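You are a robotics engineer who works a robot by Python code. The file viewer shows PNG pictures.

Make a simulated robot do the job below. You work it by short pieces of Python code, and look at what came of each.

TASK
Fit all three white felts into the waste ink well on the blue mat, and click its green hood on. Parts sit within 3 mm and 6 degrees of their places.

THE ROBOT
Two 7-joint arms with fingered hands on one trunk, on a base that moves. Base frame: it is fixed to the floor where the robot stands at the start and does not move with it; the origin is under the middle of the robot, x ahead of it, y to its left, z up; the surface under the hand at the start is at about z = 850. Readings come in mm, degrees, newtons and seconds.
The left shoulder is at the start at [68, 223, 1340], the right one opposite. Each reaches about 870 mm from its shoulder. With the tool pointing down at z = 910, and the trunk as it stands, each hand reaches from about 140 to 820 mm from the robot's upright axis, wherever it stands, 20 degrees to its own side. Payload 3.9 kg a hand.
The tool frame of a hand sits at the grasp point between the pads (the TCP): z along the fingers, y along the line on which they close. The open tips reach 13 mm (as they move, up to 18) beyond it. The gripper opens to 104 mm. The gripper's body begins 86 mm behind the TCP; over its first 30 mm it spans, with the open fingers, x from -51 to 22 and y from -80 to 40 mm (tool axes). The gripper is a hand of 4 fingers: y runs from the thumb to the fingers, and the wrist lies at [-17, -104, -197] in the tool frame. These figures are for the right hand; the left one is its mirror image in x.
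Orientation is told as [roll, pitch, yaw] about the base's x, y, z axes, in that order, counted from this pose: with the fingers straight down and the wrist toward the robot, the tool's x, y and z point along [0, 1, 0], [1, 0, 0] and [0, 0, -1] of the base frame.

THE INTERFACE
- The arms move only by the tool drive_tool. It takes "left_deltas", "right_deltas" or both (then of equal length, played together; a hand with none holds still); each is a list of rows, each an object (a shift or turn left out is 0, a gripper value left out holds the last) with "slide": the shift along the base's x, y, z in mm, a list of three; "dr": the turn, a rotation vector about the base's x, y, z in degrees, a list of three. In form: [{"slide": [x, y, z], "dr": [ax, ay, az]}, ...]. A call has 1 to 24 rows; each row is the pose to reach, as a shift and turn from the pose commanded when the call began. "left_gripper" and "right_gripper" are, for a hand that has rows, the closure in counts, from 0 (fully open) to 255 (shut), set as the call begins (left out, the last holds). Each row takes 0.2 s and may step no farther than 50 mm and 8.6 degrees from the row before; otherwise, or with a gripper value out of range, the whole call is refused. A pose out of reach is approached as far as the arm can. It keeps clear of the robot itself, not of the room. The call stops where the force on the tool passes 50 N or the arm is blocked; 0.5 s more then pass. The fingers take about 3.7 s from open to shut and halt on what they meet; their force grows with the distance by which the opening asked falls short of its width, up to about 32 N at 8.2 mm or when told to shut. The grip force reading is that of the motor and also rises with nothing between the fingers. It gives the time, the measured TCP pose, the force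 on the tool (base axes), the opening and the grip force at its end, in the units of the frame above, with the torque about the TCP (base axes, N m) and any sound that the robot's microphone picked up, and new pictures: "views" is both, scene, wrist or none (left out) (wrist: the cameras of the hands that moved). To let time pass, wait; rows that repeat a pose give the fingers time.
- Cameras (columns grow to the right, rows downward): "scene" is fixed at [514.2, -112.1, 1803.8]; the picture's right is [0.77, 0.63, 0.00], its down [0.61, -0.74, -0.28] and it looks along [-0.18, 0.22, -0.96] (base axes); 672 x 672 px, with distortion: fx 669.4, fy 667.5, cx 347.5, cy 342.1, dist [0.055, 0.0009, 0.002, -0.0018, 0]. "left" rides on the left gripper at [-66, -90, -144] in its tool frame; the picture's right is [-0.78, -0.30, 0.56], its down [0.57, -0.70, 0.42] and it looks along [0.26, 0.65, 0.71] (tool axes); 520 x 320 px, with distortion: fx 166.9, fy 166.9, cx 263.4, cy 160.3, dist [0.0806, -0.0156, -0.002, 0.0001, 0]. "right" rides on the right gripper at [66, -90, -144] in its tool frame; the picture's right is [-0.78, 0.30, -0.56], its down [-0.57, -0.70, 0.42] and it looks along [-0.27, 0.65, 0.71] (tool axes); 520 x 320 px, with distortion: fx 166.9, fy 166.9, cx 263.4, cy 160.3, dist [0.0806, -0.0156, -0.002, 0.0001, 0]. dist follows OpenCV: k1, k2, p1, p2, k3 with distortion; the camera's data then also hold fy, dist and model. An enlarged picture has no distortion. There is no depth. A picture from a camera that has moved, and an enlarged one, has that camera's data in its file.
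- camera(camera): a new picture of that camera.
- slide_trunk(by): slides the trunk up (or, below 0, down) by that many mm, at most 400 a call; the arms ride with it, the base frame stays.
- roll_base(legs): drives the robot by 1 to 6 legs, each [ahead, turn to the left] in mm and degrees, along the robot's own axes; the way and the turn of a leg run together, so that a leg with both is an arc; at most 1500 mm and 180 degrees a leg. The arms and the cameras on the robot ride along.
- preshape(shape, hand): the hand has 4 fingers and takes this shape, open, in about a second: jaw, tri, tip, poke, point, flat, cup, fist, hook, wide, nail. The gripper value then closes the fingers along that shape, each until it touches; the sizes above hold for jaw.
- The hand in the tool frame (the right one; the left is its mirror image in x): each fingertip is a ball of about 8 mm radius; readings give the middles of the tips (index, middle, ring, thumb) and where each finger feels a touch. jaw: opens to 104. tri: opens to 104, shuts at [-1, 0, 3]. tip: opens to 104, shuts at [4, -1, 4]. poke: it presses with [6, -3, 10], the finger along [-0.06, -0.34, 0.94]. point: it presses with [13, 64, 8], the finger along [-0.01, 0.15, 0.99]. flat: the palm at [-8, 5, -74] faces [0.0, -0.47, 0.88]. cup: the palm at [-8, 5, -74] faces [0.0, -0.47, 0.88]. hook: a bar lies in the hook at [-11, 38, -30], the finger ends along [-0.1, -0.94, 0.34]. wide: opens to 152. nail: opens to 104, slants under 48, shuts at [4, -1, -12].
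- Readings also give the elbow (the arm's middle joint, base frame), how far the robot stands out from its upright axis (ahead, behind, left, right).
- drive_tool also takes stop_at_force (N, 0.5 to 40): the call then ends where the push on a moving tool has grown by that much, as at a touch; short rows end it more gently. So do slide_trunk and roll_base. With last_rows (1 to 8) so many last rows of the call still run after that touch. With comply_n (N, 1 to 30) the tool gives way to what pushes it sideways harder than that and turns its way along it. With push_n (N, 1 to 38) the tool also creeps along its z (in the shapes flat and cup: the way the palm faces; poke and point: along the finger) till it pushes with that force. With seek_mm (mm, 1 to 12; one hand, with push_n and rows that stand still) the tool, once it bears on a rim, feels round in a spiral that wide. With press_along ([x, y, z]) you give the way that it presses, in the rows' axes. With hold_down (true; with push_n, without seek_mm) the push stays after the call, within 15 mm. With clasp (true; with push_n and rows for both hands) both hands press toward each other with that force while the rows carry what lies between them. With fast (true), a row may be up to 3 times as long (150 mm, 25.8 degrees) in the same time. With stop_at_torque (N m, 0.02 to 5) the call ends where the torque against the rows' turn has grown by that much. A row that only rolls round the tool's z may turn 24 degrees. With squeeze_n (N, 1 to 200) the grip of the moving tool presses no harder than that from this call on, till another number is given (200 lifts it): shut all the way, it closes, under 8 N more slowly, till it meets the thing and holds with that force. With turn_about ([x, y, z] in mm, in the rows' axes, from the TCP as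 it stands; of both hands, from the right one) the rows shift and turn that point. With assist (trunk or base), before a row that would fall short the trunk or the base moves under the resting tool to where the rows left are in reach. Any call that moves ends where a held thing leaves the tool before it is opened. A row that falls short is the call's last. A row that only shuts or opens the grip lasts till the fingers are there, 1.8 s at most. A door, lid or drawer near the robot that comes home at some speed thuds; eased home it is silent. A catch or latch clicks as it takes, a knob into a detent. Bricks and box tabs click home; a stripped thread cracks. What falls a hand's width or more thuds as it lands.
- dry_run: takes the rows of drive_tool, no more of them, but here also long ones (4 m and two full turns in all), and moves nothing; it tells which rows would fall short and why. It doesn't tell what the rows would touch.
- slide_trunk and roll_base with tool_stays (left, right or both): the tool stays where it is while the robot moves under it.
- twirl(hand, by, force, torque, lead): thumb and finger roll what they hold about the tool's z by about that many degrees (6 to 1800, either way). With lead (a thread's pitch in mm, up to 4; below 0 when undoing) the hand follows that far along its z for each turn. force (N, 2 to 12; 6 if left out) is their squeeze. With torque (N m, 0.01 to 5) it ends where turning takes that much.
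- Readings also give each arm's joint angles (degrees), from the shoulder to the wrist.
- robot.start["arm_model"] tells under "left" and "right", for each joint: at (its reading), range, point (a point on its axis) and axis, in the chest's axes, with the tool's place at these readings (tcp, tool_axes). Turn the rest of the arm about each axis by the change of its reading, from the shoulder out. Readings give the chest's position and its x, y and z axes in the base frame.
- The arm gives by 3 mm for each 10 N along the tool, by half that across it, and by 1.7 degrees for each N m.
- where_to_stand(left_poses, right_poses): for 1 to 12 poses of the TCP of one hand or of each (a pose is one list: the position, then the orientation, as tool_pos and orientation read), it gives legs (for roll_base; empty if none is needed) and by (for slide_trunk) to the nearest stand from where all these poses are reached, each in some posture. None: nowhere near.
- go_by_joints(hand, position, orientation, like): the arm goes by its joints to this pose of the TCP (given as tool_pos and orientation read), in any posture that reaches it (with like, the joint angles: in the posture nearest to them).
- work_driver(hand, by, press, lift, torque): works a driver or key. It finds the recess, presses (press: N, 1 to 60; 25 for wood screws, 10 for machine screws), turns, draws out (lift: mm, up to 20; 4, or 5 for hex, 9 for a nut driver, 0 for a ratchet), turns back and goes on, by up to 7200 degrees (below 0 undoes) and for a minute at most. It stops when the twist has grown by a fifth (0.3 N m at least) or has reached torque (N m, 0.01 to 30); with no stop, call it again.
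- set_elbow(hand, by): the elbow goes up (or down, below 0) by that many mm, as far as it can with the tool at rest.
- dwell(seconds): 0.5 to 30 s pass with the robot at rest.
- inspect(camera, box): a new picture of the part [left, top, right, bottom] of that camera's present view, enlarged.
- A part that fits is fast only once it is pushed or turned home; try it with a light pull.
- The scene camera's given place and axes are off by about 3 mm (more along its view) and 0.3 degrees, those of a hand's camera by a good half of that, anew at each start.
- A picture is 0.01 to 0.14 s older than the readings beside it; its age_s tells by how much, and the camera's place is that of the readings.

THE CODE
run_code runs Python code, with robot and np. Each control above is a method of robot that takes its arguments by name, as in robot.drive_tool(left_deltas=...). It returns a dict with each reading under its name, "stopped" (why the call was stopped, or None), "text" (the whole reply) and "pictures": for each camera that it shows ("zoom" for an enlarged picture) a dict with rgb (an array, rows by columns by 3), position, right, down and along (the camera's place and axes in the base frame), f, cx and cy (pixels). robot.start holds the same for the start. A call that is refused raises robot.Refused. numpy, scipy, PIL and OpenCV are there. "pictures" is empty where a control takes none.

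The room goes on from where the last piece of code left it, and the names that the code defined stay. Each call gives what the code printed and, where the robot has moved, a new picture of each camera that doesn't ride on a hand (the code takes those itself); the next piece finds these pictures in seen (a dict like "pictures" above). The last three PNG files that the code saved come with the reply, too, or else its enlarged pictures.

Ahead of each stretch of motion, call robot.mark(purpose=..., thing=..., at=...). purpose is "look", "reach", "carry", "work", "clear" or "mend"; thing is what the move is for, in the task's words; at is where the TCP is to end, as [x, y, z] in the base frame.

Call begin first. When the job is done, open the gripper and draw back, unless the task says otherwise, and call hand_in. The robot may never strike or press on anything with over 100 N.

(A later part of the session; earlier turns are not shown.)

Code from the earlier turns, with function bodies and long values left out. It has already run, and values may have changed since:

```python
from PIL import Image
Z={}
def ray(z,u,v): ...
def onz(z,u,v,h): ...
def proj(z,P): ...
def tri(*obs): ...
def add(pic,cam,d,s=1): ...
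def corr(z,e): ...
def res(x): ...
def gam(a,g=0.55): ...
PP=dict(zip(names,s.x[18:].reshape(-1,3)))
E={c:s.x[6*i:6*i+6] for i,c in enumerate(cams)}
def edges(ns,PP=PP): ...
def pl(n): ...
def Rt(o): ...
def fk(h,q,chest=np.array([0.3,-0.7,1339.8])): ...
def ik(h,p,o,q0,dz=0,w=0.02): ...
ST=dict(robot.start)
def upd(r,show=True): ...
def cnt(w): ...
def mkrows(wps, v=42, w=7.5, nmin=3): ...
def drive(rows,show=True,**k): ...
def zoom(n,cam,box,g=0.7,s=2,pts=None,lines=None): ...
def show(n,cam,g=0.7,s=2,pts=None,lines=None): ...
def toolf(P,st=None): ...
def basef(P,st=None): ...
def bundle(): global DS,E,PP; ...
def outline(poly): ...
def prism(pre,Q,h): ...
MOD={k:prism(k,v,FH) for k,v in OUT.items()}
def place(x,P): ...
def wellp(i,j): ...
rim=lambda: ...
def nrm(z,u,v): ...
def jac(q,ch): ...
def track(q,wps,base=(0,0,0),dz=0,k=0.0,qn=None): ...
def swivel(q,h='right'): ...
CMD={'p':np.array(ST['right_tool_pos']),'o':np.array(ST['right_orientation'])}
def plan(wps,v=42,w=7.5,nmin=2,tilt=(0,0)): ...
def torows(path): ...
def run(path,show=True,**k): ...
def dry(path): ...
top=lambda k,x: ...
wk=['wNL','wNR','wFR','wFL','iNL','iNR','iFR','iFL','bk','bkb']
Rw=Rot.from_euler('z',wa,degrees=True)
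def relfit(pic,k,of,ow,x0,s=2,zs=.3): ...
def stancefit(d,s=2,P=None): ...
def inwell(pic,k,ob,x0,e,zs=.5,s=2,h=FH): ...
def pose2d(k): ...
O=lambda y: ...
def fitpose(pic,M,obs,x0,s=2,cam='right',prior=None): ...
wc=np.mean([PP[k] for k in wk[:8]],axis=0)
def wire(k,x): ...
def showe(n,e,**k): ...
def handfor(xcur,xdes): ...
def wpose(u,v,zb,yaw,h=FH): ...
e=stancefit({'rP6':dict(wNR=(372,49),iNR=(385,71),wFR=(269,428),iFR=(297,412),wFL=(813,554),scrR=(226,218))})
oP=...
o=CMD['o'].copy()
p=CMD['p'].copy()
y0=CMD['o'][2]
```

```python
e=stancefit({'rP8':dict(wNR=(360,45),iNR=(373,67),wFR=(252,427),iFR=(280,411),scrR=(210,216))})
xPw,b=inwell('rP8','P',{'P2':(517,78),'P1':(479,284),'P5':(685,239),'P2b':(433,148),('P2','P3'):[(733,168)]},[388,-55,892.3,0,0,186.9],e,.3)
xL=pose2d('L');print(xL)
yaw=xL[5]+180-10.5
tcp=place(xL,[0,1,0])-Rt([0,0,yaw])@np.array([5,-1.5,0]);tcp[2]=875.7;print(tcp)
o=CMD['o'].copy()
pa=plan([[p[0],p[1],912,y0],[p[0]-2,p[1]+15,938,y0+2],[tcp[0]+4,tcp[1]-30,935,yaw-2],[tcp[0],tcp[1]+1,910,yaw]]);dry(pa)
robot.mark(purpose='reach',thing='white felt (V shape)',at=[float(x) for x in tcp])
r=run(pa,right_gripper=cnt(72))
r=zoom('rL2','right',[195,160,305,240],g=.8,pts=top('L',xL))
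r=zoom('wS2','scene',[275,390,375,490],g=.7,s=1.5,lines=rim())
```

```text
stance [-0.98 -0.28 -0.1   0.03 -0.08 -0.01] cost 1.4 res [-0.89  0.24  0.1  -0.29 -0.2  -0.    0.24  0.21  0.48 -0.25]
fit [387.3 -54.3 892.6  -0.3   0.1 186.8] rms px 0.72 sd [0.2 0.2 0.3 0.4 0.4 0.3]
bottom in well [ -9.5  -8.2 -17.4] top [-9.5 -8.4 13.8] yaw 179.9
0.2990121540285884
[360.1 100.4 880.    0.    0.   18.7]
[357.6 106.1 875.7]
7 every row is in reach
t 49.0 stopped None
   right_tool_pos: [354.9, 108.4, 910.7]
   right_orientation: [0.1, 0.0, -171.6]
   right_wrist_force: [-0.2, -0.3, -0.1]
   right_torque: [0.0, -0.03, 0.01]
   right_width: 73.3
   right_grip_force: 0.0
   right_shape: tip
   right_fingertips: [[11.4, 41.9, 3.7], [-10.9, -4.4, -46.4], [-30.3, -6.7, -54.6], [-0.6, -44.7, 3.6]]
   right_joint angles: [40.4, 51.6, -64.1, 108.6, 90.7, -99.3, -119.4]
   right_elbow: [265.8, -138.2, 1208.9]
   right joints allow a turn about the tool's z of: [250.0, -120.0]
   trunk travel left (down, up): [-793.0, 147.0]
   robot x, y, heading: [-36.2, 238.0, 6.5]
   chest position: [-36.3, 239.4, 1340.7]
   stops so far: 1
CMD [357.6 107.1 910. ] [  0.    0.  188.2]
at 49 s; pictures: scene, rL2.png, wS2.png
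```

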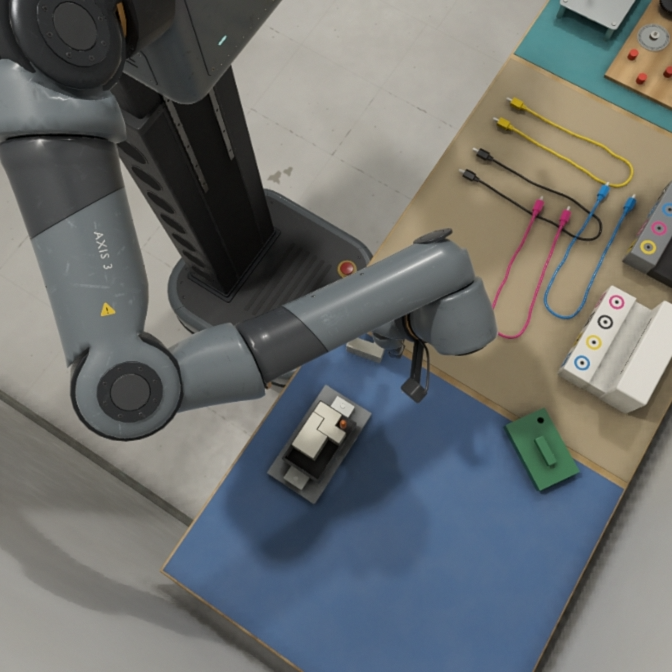

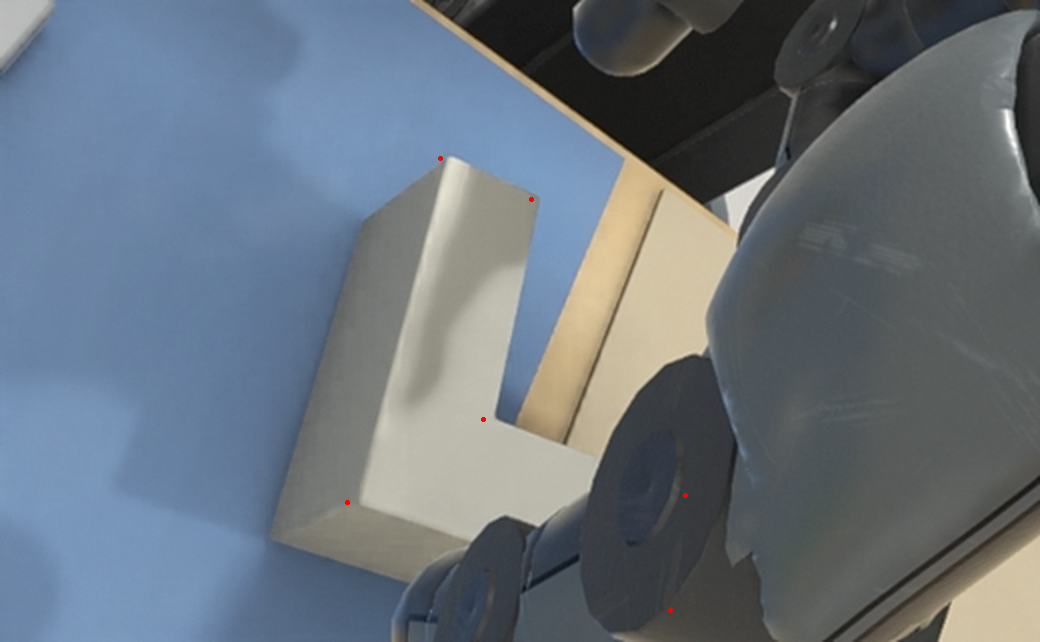

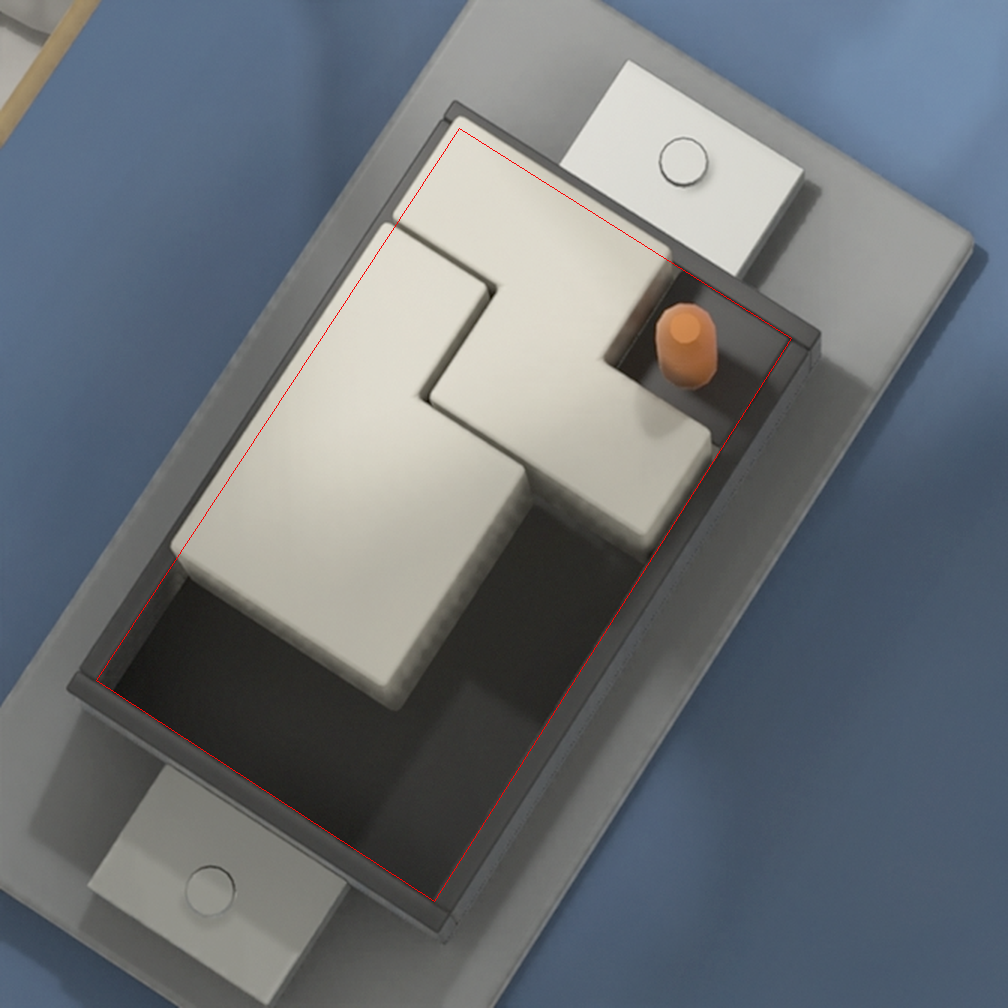

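```python
x=fitpose('rL2',MOD['L'],dict(L4=(449,154),L5=(541,199),L6=(496,418),L3=(357,504),L4b=(363,221),L3b=(269,539)),xL,prior=[50,50,.7,.2,.2,50])
camT=np.array([66,-89.9,-143.6])
def intool(P,pic): return toolf(P)-(toolf(Z[pic]['position'])-camT)
g=intool(place(x,[0,1,0]),'rL2');print(g,toolf(Z['rL2']['position']))
d=Rt(ST['right_orientation'])@(g-[5,-1.5,-5]);print(d)
p=CMD['p']+d
r=run(plan([[*p,yaw]],v=16),show=False)
r=drive([{}],right_gripper=255,squeeze_n=8)
r=zoom('rL3','right',[195,160,305,240],g=.8)
```

```text
fit [359.9 101.1 881.5  -0.   -0.   18.9] rms px 0.66 sd [0.2 0.1 0.5 0.2 0.2 0.2]
[ 6.  -3.6 28.2] [  66.9  -90.  -142.6]
[  2.2  -0.7 -33.2]
CMD [359.8 106.3 876.8] [  0.    0.  188.2]
t 51.8 stopped None
   right_tool_pos: [357.9, 104.5, 876.7]
   right_orientation: [0.0, 0.1, -171.6]
   right_wrist_force: [-0.5, 0.5, -0.3]
   right_mean force: [-0.01, -0.03, -0.1]
   right_torque: [0.01, 0.0, 0.01]
   right_width: 47.7
   right_grip_force: 7.5
   right_shape: tip
   right_fingertips: [[9.5, 27.5, 3.8], [-11.0, -3.5, -50.7], [-30.4, -6.9, -59.2], [-1.4, -36.0, 3.0]]
   right_touch: [[8.2, 23.5, 4.1], -, -, [-0.6, -28.9, 3.0]]
   right_joint angles: [39.2, 48.9, -66.2, 103.5, 87.6, -97.1, -122.4]
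   right_elbow: [265.0, -131.6, 1196.5]
   right joints allow a turn about the tool's z of: [230.0, -120.0]
   trunk travel left (down, up): [-793.0, 147.0]
   robot x, y, heading: [-36.2, 238.0, 6.5]
   chest position: [-36.2, 239.4, 1340.6]
   stops so far: 1
at 52 s; pictures: scene, rL3.png
```

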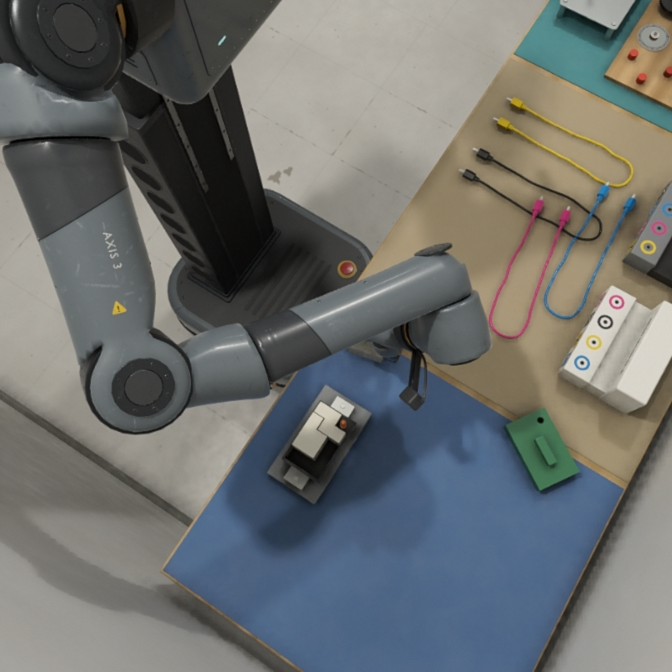

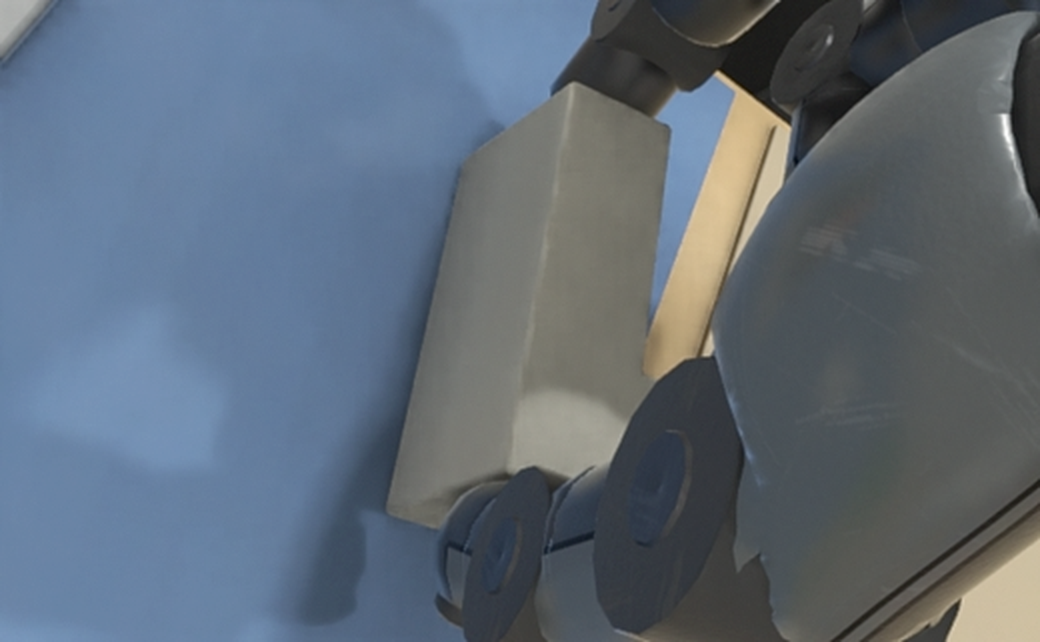

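```python
x=fitpose('rL3',MOD['L'],dict(L4=(573,80),L5=(671,127),L6=(643,375),L3=(506,472),L4b=(460,165),L3b=(386,513)),xL,prior=[50,50,.7,.5,.5,50])
print(intool(x[:3],'rL3'))
pt,ot=handfor(np.r_[x[:2],880.5,0,0,x[5]],wpose(0,-35.3,23,0));print(pt,ot)
robot.mark(purpose='carry',thing='white felt (V shape)',at=[float(pt[0]),float(pt[1]),890])
p=CMD['p'].copy();y0=CMD['o'][2];yaw=ot[2]
pa=plan([[p[0],p[1],900,y0],[366,75,947,y0-2],[393,-48,950,yaw+1],[*pt,yaw]],v=32);dry(pa)
r=run(pa)
r=zoom('rL4','right',[185,160,305,245],g=.6,pts=[PP[k] for k in wk])
r=zoom('rL5','right',[190,205,300,275],g=.6,pts=[PP[k] for k in wk])
```

```text
fit [361.6 101.8 882.   -0.4  -0.2  21. ] rms px 0.89 sd [0.2 0.2 0.4 0.3 0.2 0.2]
[ 3.8 -3.5 -4.4]
[399.4 -75.1 929.3] [  0.    0.  174.1]
10 every row is in reach
t 54.3 stopped None
   right_tool_pos: [397.4, -74.5, 929.7]
   right_orientation: [0.2, 0.3, 174.3]
   right_wrist_force: [-0.2, 0.4, -0.1]
   right_torque: [0.0, -0.02, -0.01]
   right_width: 47.6
   right_grip_force: 7.6
   right_shape: tip
   right_fingertips: [[9.5, 27.5, 3.8], [-11.4, -3.8, -56.5], [-30.1, -4.9, -63.5], [-0.5, -35.9, 3.1]]
   right_touch: [[7.3, 22.8, 4.2], -, -, [2.2, -29.7, 2.9]]
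   right_joint angles: [33.6, 71.9, -54.9, 100.6, 99.0, -97.3, -135.3]
   right_elbow: [212.3, -213.1, 1269.2]
   right joints allow a turn about the tool's z of: [120.0, -60.0]
   trunk travel left (down, up): [-793.0, 147.0]
   robot x, y, heading: [-36.2, 238.0, 6.5]
   chest position: [-37.1, 238.5, 1341.4]
   stops so far: 1
CMD [399.4 -75.1 929.3] [  0.    0.  174.1]
at 54 s; pictures: scene, rL4.png, rL5.png
```

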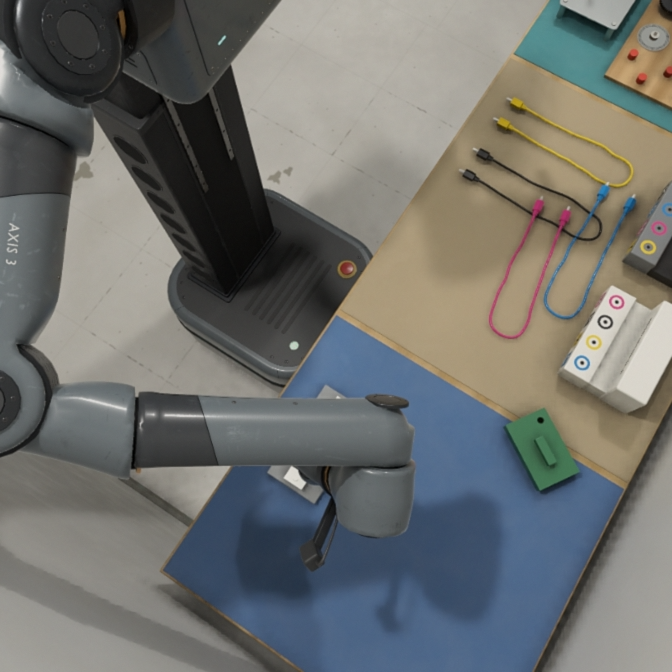

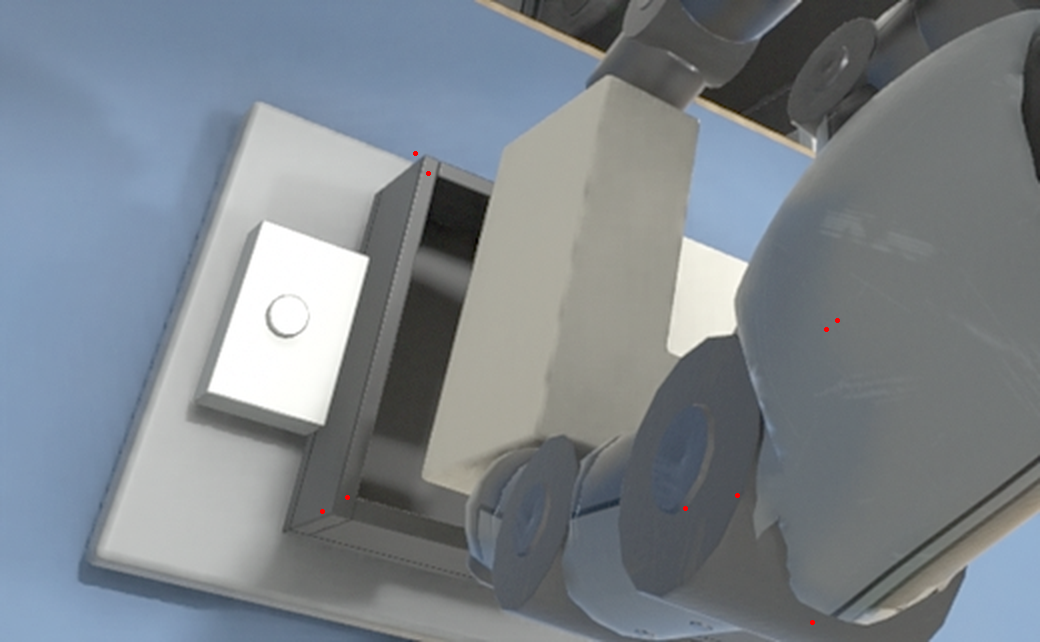

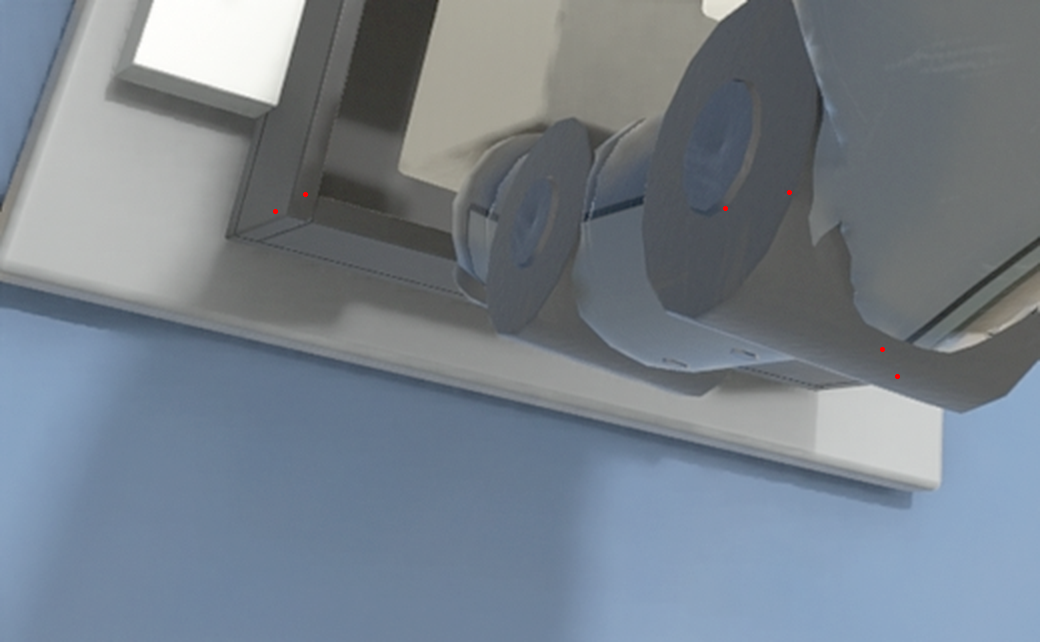

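```python
e=stancefit({'rL4':dict(wNR=(426,154),iNR=(438,175),wFR=(332,513),iFR=(357,498),scrR=(289,315)),'rL5':dict(wFR=(287,214),iFR=(317,196))})
oL={'L4':(609,73),'L5':(701,119),'L6':(667,351),'L4b':(503,148),'L3b':(420,477),('L3b','L2b'):[(468,495)],('L6','L1'):[(682,357)]}
for zs in (50,.6):x,b=inwell('rL4','L',oL,[400,-80,933.6,0,0,6.9],e,zs);print(intool(x[:3],'rL4'))
r=zoom('rL6','right',[210,165,295,232],g=.7)
showe('rL6',e,g=.8,s=3,lines=wire('L',x)+rim())
Image.fromarray(Z['rL6']['rgb']).resize((1560,963),Image.LANCZOS).save('raw.png')
```

```text
stance [-1.04 -0.11  0.14  0.04 -0.15 -0.07] cost 2.9 res [-1.18  0.26 -0.39 -0.16  0.44 -0.34 -0.19  0.75  0.22 -0.55  0.37 -0.32  0.38  0.32]
fit [402.7 -80.4 934.2  -1.   -0.1   5. ] rms px 0.29 sd [0.3 0.3 0.5 0.5 0.4 0.3]
bottom in well [  2.6 -36.7  24.2] top [  2.6 -36.1  55.4] yaw -1.9
[ 6.  -3.9 -5.5]
fit [402.6 -80.3 934.   -1.1  -0.1   5.1] rms px 0.31 sd [0.2 0.2 0.4 0.5 0.4 0.3]
bottom in well [  2.5 -36.6  24. ] top [  2.5 -36.   55.2] yaw -1.8
[ 5.9 -3.8 -5.3]
at 54 s; pictures: rL6.png, raw.png
```

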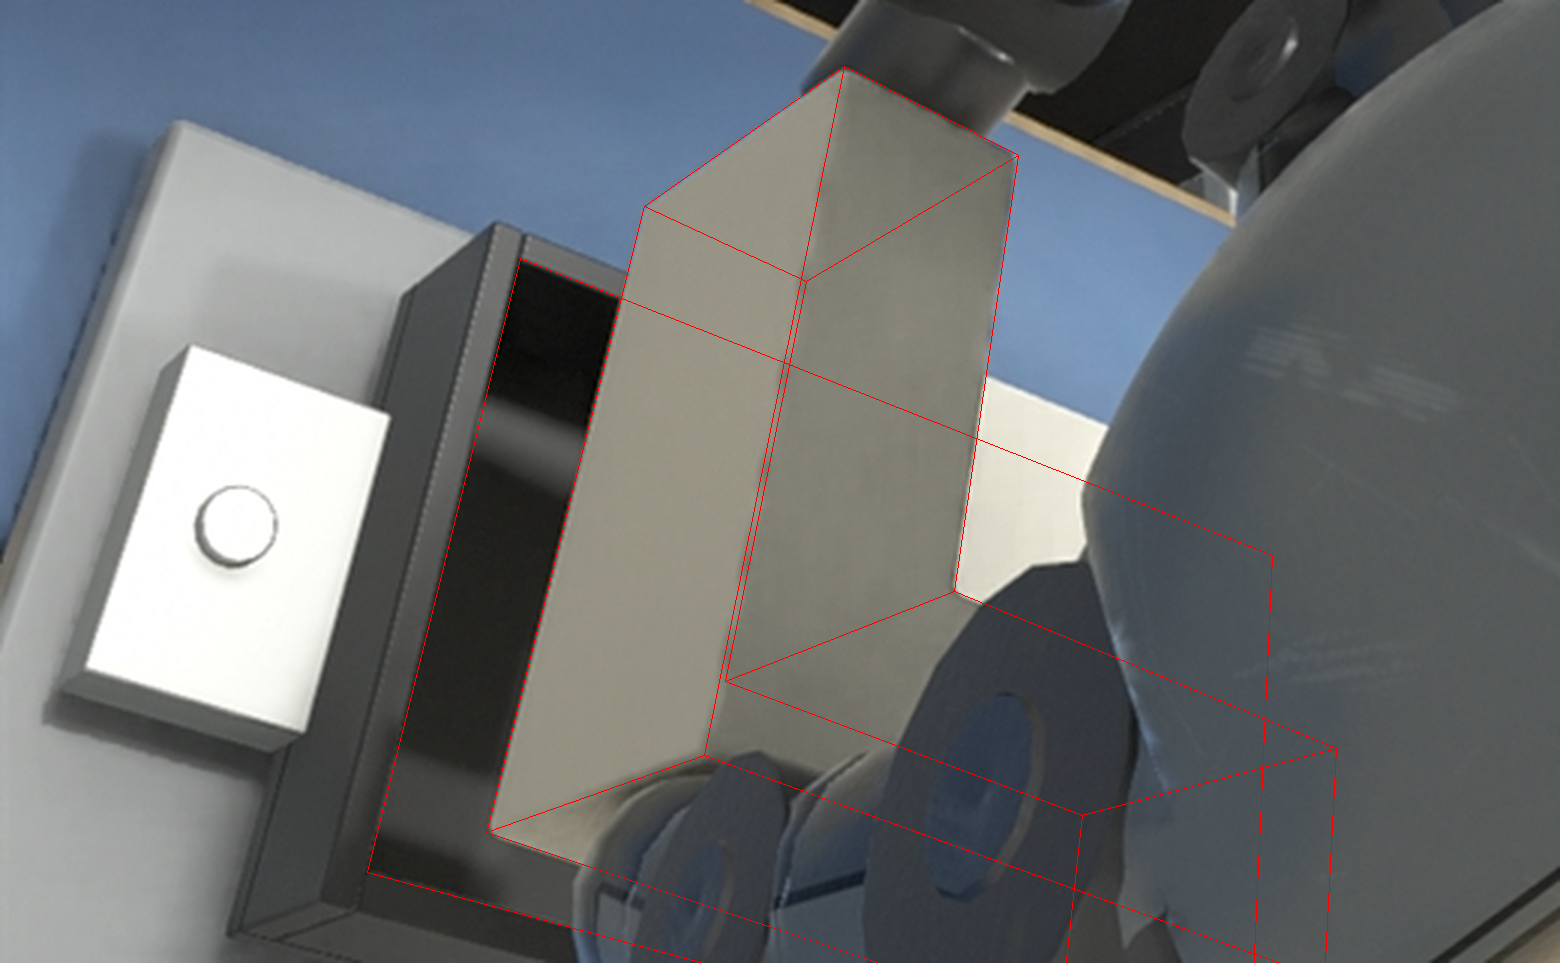

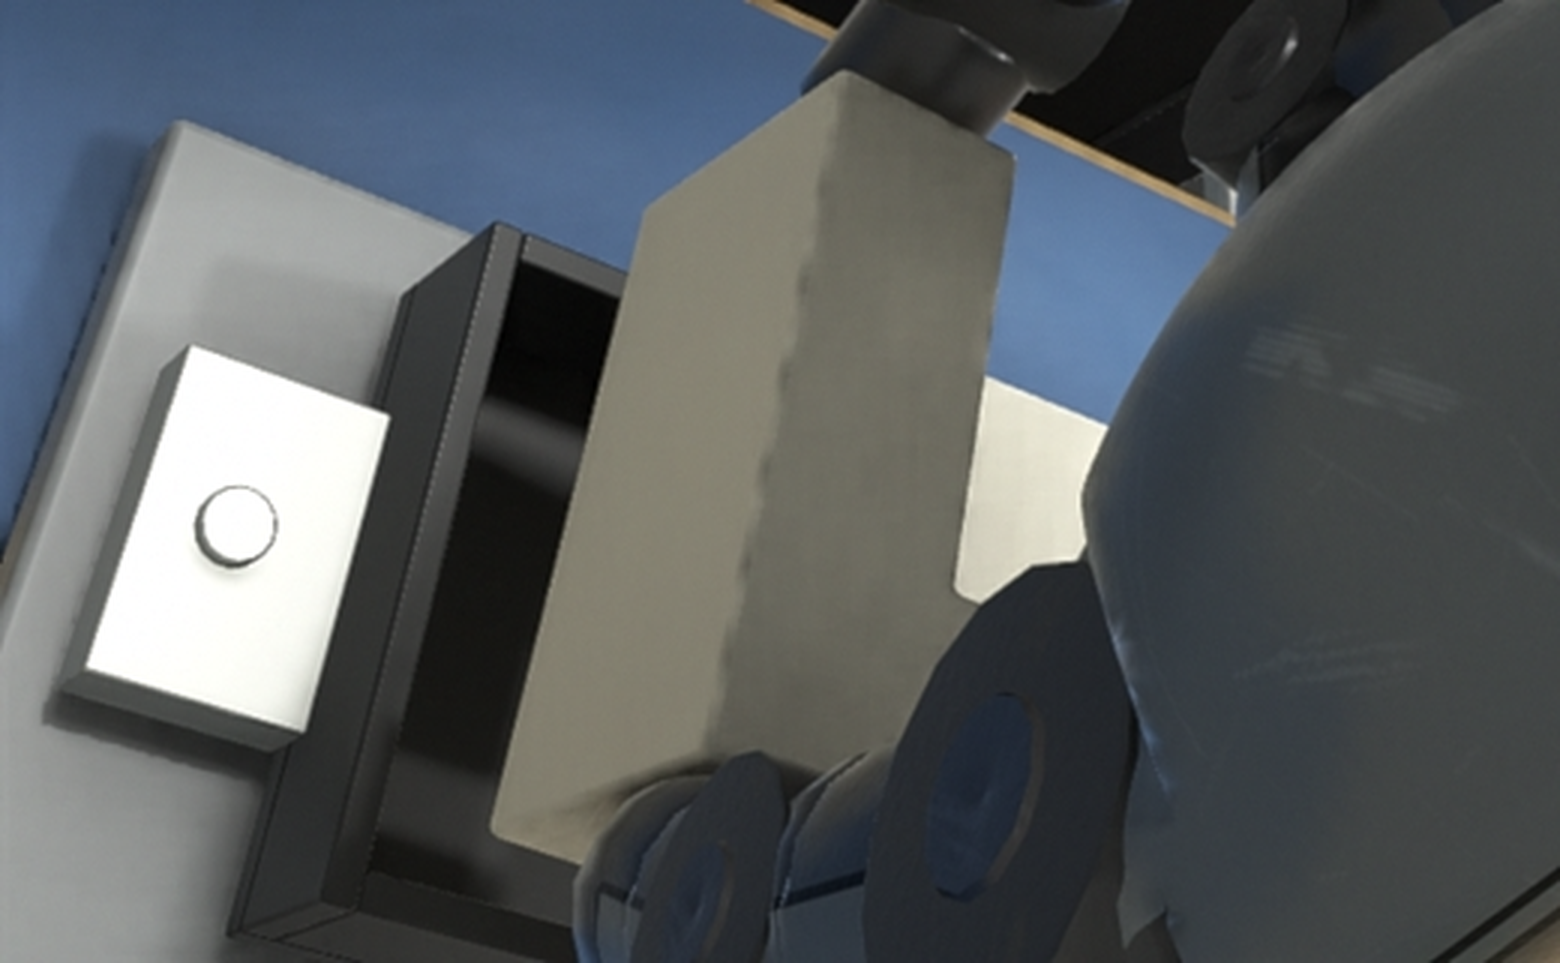

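```python
xc=x.copy();xc[3]=-0.9
pe,oe=handfor(xc,wpose(0,-35.3,16.5,0))
r=run([((CMD['p']+pe)/2,(CMD['o']+oe)/2),(pe,oe)],show=False);print(ST['right_tool_pos'],ST['right_orientation'],ST['right_wrist_force'])
r=zoom('rL7','right',[210,165,295,232],g=.7,s=3)
```

```text
CMD [396.7 -74.7 921.9] [ -0.9  -0.3 176. ]
[396.0, -74.9, 923.3] [-0.9, -0.1, 176.1] [-0.3, -0.5, 0.2]
at 55 s; pictures: scene, rL7.png
```

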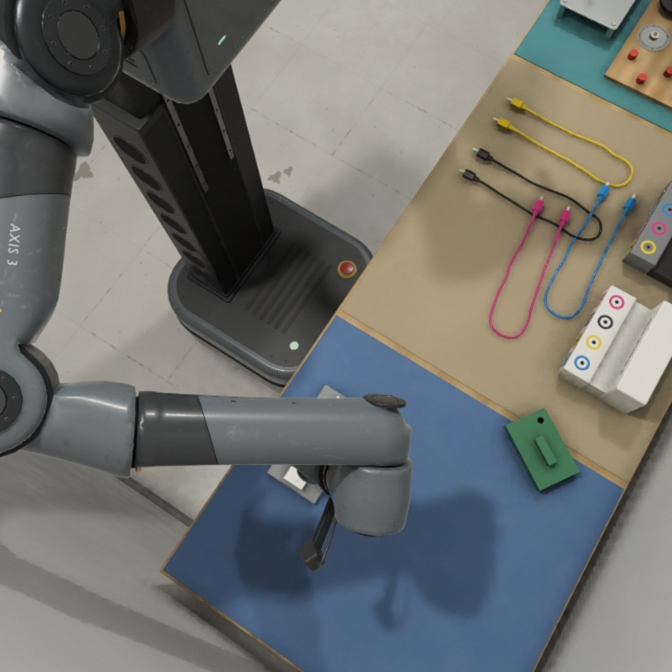

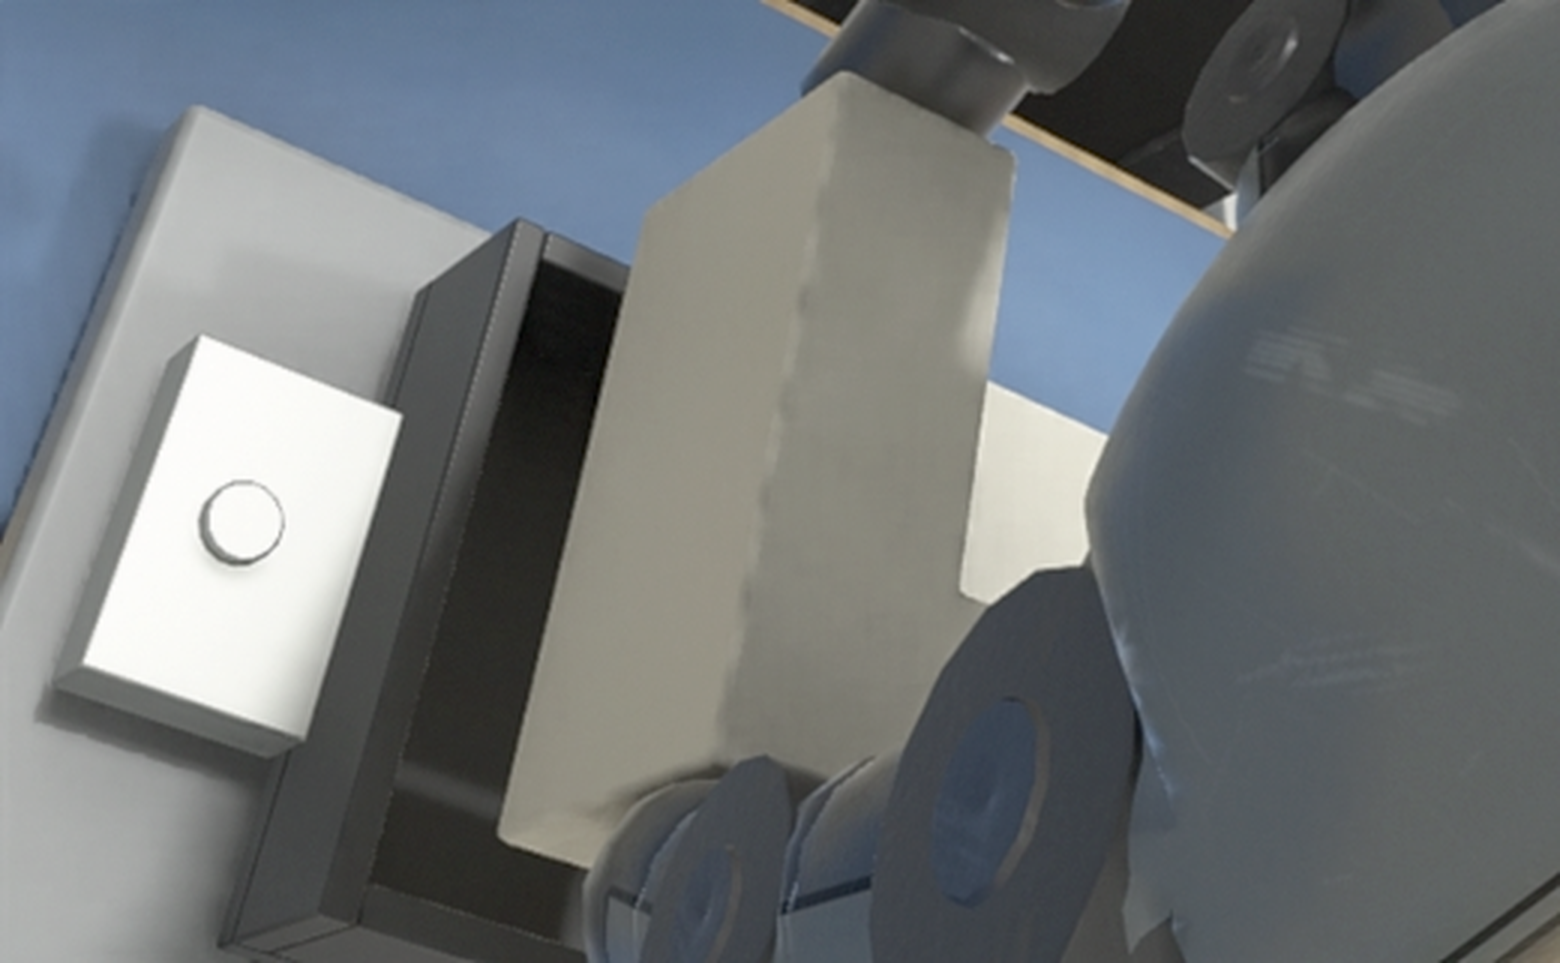

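```python
e=stancefit({'rL7':dict(wNR=(519,216),iNR=(540,259),wFR=(319,913),iFR=(368,882),scrR=(245,521))},s=3)
oL={'L4':(843,67),'L5':(1019,155),'L6':(959,595),'L4b':(647,211),'L3b':(495,838),('L3b','L2b'):[(585,869)],('L6','L1'):[(985,604)]}
for zs in (50,.6):x,b=inwell('rL7','L',oL,[400,-80,927,0,0,6.9],e,zs,s=3);print(intool(x[:3],'rL7'))
print(Rw.inv().apply(wire('L',x)[1]-wc))
```

```text
stance [-0.3   0.12  0.31 -0.02 -0.02  0.02] cost 2.4 res [-0.66  0.74  0.52 -0.25  0.26 -1.17 -0.25  1.24  0.06 -0.5 ]
fit [400.3 -80.5 928.5   0.7  -0.    7.3] rms px 0.32 sd [0.2 0.2 0.4 0.4 0.3 0.3]
bottom in well [  0.2 -35.5  18.5] top [  0.2 -35.9  49.7] yaw 0.4
[ 4.9 -4.4 -5.5]
fit [400.1 -80.3 928.1   0.6  -0.1   7.4] rms px 0.38 sd [0.2 0.2 0.3 0.4 0.3 0.3]
bottom in well [  0.  -35.3  18.1] top [  0.  -35.7  49.3] yaw 0.5
[ 4.7 -4.2 -5.2]
[[  9.3   8.7  18.6]
 [ 25.8   8.9  18.6]
 [ 26.2 -43.4  18. ]
 [-26.  -43.8  18. ]
 [-26.1 -27.3  18.1]
 [  9.6 -27.   18.2]
 [  9.3   8.7  18.6]]
at 55 s; pictures: none, as the robot has not moved
```

```python
p=CMD['p'].copy();o=CMD['o']+[0.3,0,-0.3]
r=run([(p+[0,0,-d],o) for d in (3,7,11,15,19,23,27,30,32)],stop_at_force=2.5)
r=zoom('rL8','right',[180,155,310,260],g=.6)
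```

```text
t 56.9 stopped stopped in row 6 (right hand): the force on the tool changed by as much as was asked; the commanded pose now lies on the row's line, as far along as the tool got
   right_tool_pos: [396.6, -75.5, 906.3]
   right_orientation: [-0.6, -0.4, 175.6]
   right_wrist_force: [1.1, 0.7, 1.4]
   right_torque: [0.01, -0.01, -0.02]
   right_width: 47.3
   right_grip_force: 7.8
   right_shape: tip
   right_fingertips: [[9.5, 27.5, 3.8], [-11.4, -3.8, -56.5], [-29.6, -4.2, -63.4], [-0.5, -35.9, 3.1]]
   right_touch: [[8.0, 22.6, 4.4], -, -, [0.6, -30.4, 2.1]]
   right_joint angles: [32.6, 69.5, -56.2, 97.7, 96.9, -96.4, -138.1]
   right_elbow: [217.8, -209.7, 1257.0]
   right joints allow a turn about the tool's z of: [120.0, -60.0]
   trunk travel left (down, up): [-794.0, 146.0]
   robot x, y, heading: [-36.2, 238.0, 6.5]
   chest position: [-37.0, 238.3, 1341.3]
   stops so far: 1
   stopped in row 6 (right hand): the force on the tool changed by as much as was asked; the commanded pose now lies on the row's line, as far along as the tool got
CMD [396.6 -75.5 906.3] [ -0.6  -0.4 175.6]
at 57 s; pictures: scene, rL8.png
```

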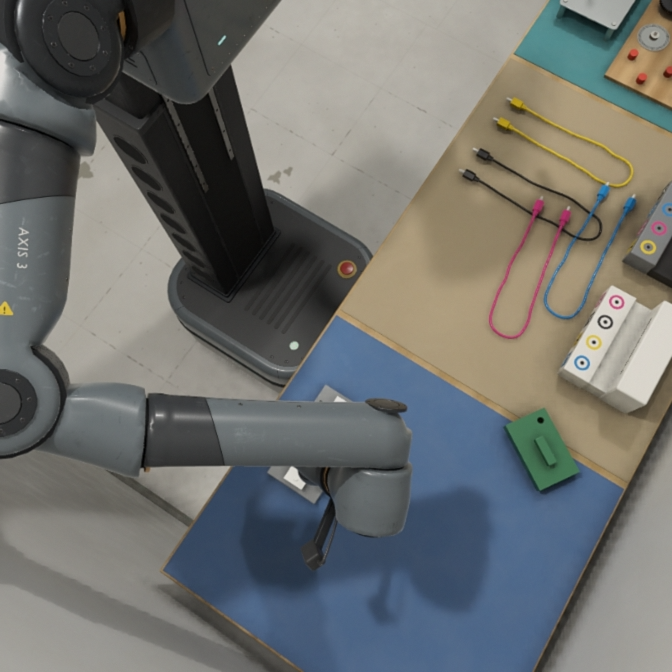

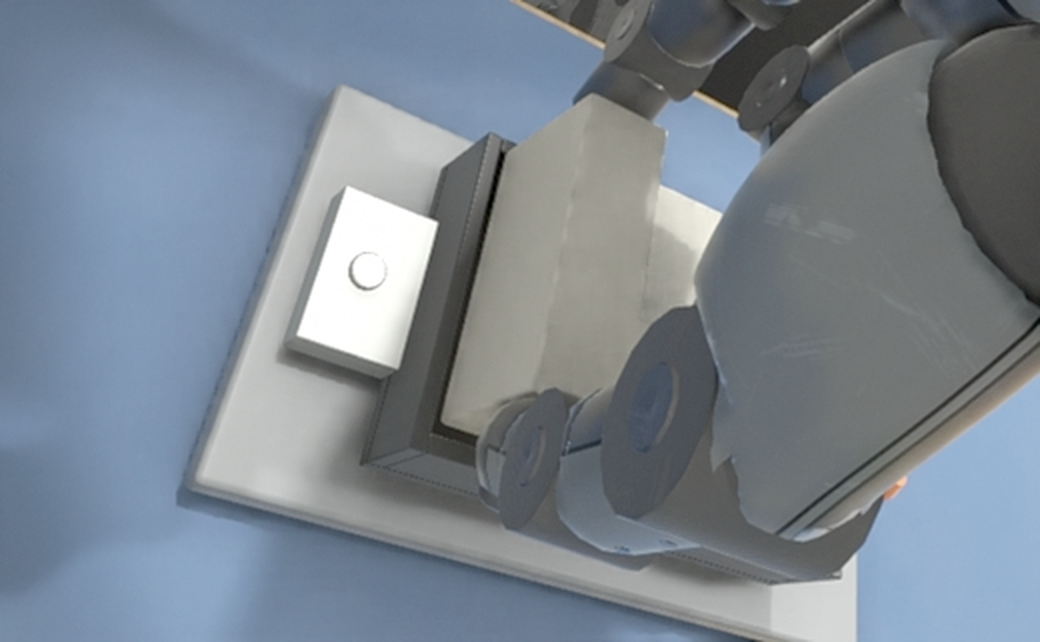

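```python
r=zoom('rL9','right',[215,165,302,236],g=.6,s=3)
```

```text
at 57 s; pictures: rL9.png
```

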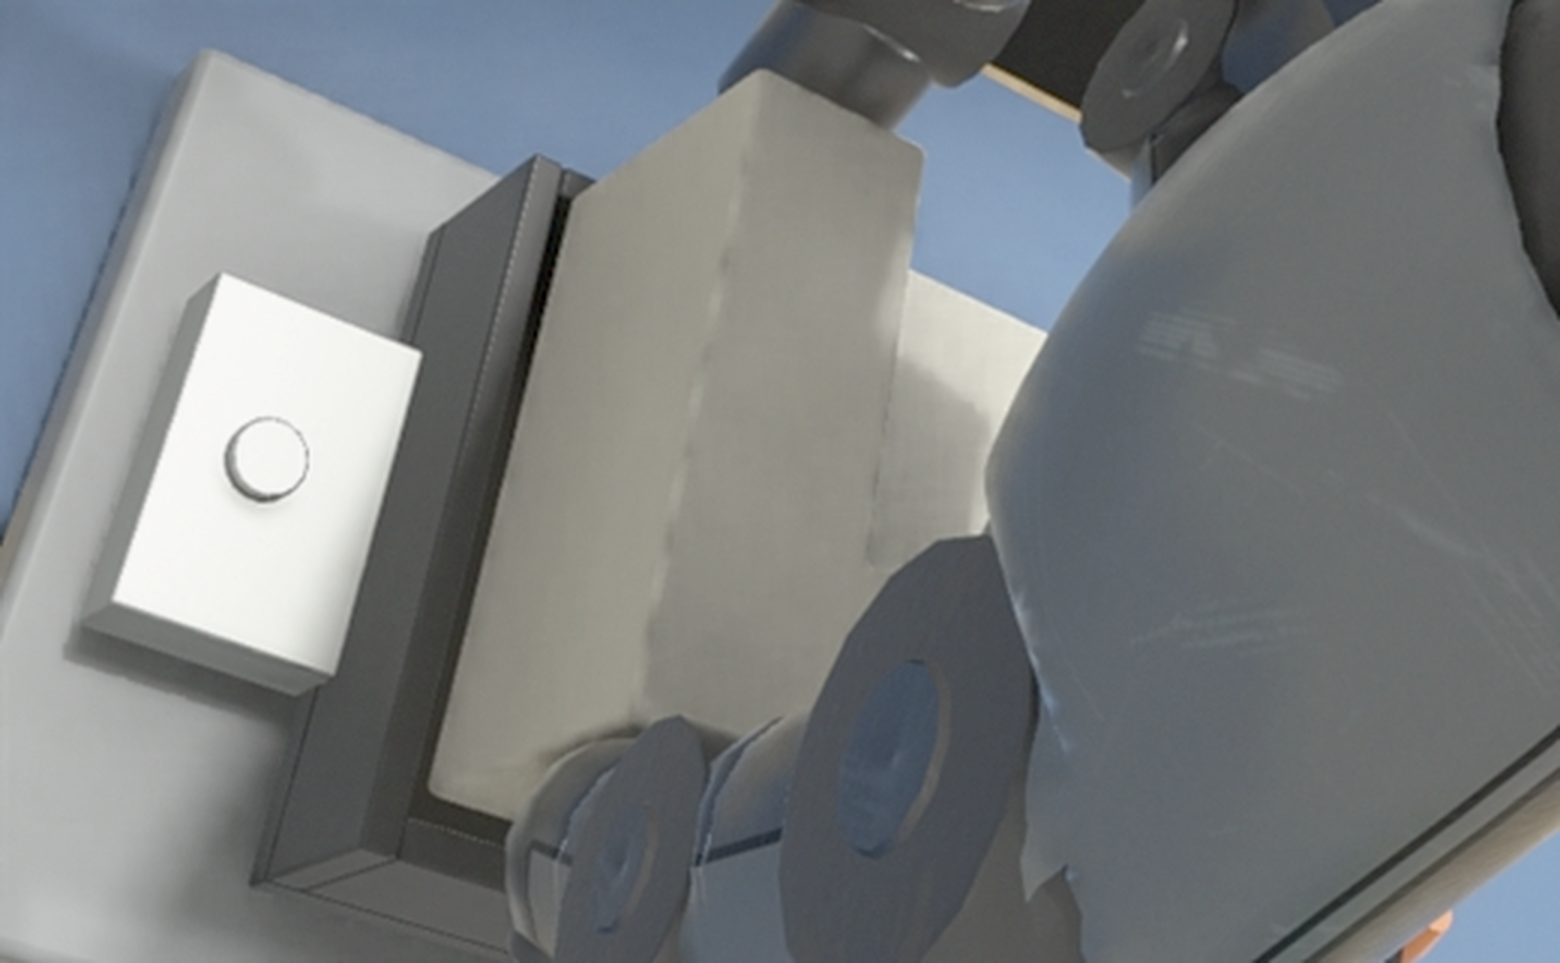

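```python
e=stancefit({'rL9':dict(wNR=(537,153),iNR=(557,196),wFR=(359,849),iFR=(409,817),scrR=(270,458))},s=3)
oL={'L4':(760,65),'L5':(926,149),'L6':(870,566),'L4b':(571,203),'L3b':(426,794),('L3b','L2b'):[(510,822)]}
for zs in (50,.6):x,b=inwell('rL9','L',oL,[400,-80,910.5,0,0,6.9],e,zs,s=3);print(intool(x[:3],'rL9'))
print(Rw.inv().apply(wire('L',x)[1]-wc))
zc=corr(Z['rL9'],E['right']+e)
for k,uv in dict(L4b=(571,203),L3b=(426,794),iNR=(557,196),iFR=(409,817)).items():print(k,Rw.inv().apply(onz(zc,uv[0]/3-.33,uv[1]/3-.33,wc[2])-wc))
```

```text
stance [ 0.23  0.15  0.43 -0.01  0.02  0.  ] cost 3.7 res [-1.02  0.71  0.86 -0.44  0.69 -1.26 -0.77  1.34  0.27 -0.28]
fit [399.9 -80.9 911.7  -0.2   0.1   6.6] rms px 0.48 sd [0.2 0.2 0.4 0.4 0.3 0.3]
bottom in well [ -0.3 -36.4   1.7] top [ -0.2 -36.3  32.9] yaw -0.3
[ 4.4 -4.2 -6. ]
fit [399.8 -80.7 911.3  -0.3   0.1   6.7] rms px 0.52 sd [0.2 0.2 0.3 0.4 0.4 0.3]
bottom in well [ -0.4 -36.2   1.3] top [ -0.4 -36.1  32.5] yaw -0.2
[ 4.3 -4.  -5.7]
[[  9.3   7.7   1.1]
 [ 25.9   7.7   1.1]
 [ 25.7 -44.6   1.3]
 [-26.6 -44.4   1.4]
 [-26.5 -27.8   1.3]
 [  9.2 -28.    1.3]
 [  9.3   7.7   1.1]]
L4b [-27.2 -43.7   0. ]
L3b [ 25.3 -44.1   0. ]
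iNR [-27.3 -45.2   0. ]
iFR [ 27.2 -45.    0. ]
at 57 s; pictures: none, as the robot has not moved
```

```python
p=CMD['p'].copy();o=CMD['o'].copy();d=Rw.apply([1.1,0.3,0])
r=run([(p+d+[0,0,z],o) for z in (0.4,-2,-5,-9,-12,-14)],stop_at_force=2.5)
r=zoom('rL10','right',[215,165,302,236],g=.6,s=2)
```

```text
t 58.4 stopped None
   right_tool_pos: [396.1, -75.3, 890.6]
   right_orientation: [-0.5, -0.4, 175.6]
   right_wrist_force: [0.5, 0.6, -0.7]
   right_torque: [-0.02, 0.0, -0.01]
   right_width: 47.3
   right_grip_force: 8.3
   right_shape: tip
   right_fingertips: [[9.5, 27.5, 3.8], [-11.4, -3.8, -56.5], [-29.6, -4.2, -63.4], [-0.5, -35.9, 3.1]]
   right_touch: [[7.4, 22.1, 4.2], -, -, [1.6, -30.4, 2.1]]
   right_joint angles: [32.4, 67.5, -57.0, 95.4, 95.5, -95.7, -139.0]
   right_elbow: [218.4, -201.5, 1248.5]
   right joints allow a turn about the tool's z of: [120.0, -60.0]
   trunk travel left (down, up): [-794.0, 146.0]
   robot x, y, heading: [-36.2, 238.0, 6.5]
   chest position: [-37.3, 238.4, 1341.4]
   stops so far: 1
CMD [397.7 -75.1 892.3] [ -0.6  -0.4 175.6]
at 58 s; pictures: scene, rL10.png
```

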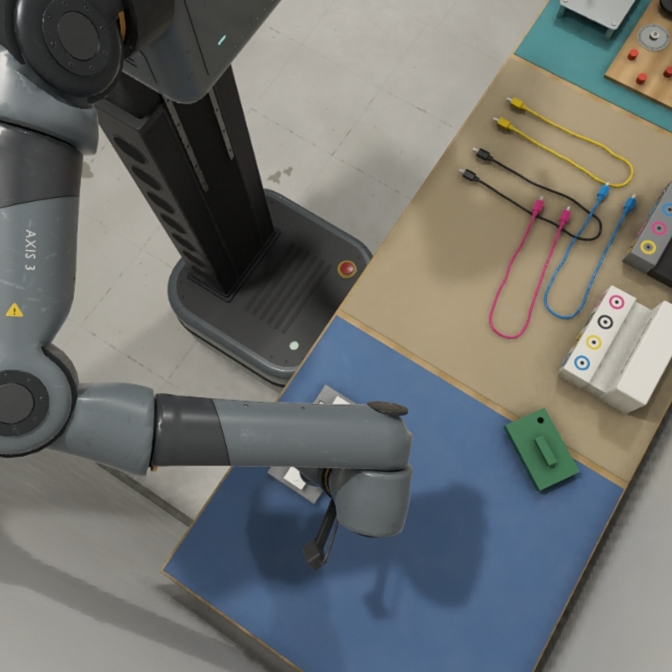

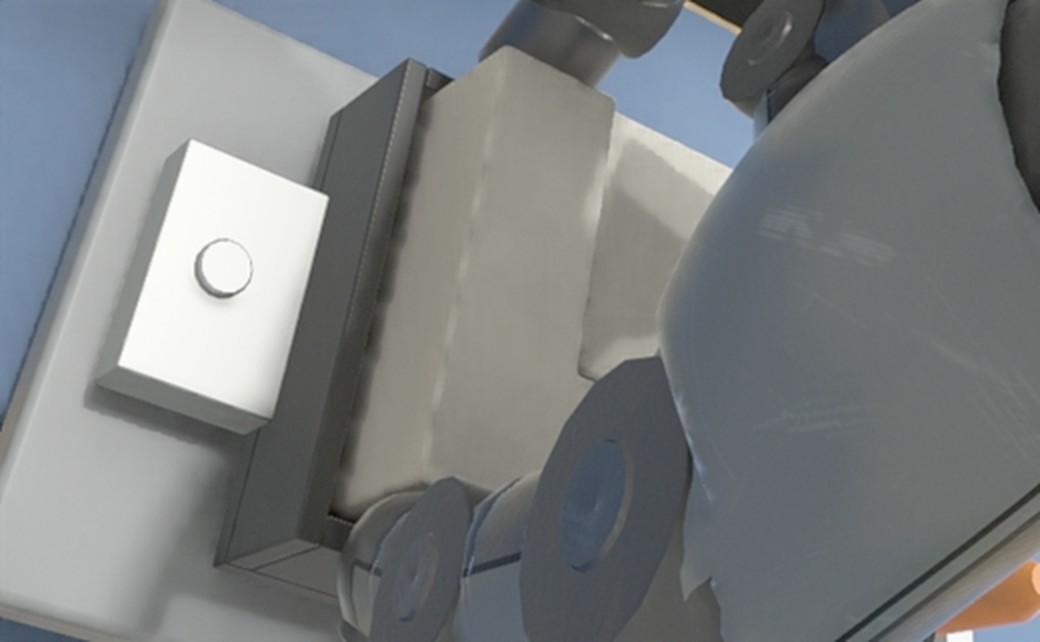

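```python
CMD['p']=np.array([397.7,-74.5,890.3])
p=CMD['p'].copy();y0=CMD['o'][2]
robot.mark(purpose='clear',thing='white felt (V shape)',at=[float(p[0]),float(p[1]),925])
r=drive([{}],right_gripper=cnt(64))
r=zoom('rL11','right',[215,165,302,236],g=.6,s=2)
zs=corr(robot.start['pictures']['scene'],E['scene'])
print([onz(zs,u,v,h) for u,v,h in [(560,374,850),(625,411,850),(628,412,900),(585,388,850)]])
Hc=np.mean([PP['H%d'%i] for i in range(1,5)],axis=0);edges(['H1','H2','H3','H4']);print(Hc,PP['H4b'],PP['k1'],PP['hole'])
r=zoom('box','scene',[490,330,660,500],g=.9,s=1.3)
```

```text
t 59.9 stopped None
   right_tool_pos: [396.2, -75.2, 890.9]
   right_orientation: [-0.5, -0.4, 175.6]
   right_wrist_force: [0.0, 0.0, 0.2]
   right_mean force: [-0.04, -0.01, -0.29]
   right_torque: [0.0, 0.04, 0.01]
   right_width: 64.7
   right_grip_force: 0.1
   right_shape: tip
   right_fingertips: [[10.1, 37.1, 3.9], [-10.9, -4.0, -47.1], [-29.6, -6.6, -55.5], [-0.2, -41.1, 3.4]]
   right_joint angles: [32.4, 67.6, -57.0, 95.4, 95.6, -95.7, -139.0]
   right_elbow: [218.4, -201.5, 1248.5]
   right joints allow a turn about the tool's z of: [120.0, -60.0]
   trunk travel left (down, up): [-794.0, 146.0]
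   robot x, y, heading: [-36.2, 238.0, 6.5]
   chest position: [-37.4, 238.4, 1341.4]
   stops so far: 1
[array([600.9, 254.2, 850. ]), array([702.3, 267.3, 850. ]), array([696.2, 248.6, 900. ]), array([640.3, 259.6, 850. ])]
H1 H2 97.7 -26.3
H2 H3 62.2 -116.1
H3 H4 97.9 153.5
H4 H1 61.9 63.8
[640.3 144.4 866.2] [583.1 138.2 848.5] [630.1 156.3 876.7] [616.3 175.3 866.3]
at 60 s; pictures: scene, rL11.png, box.png
```

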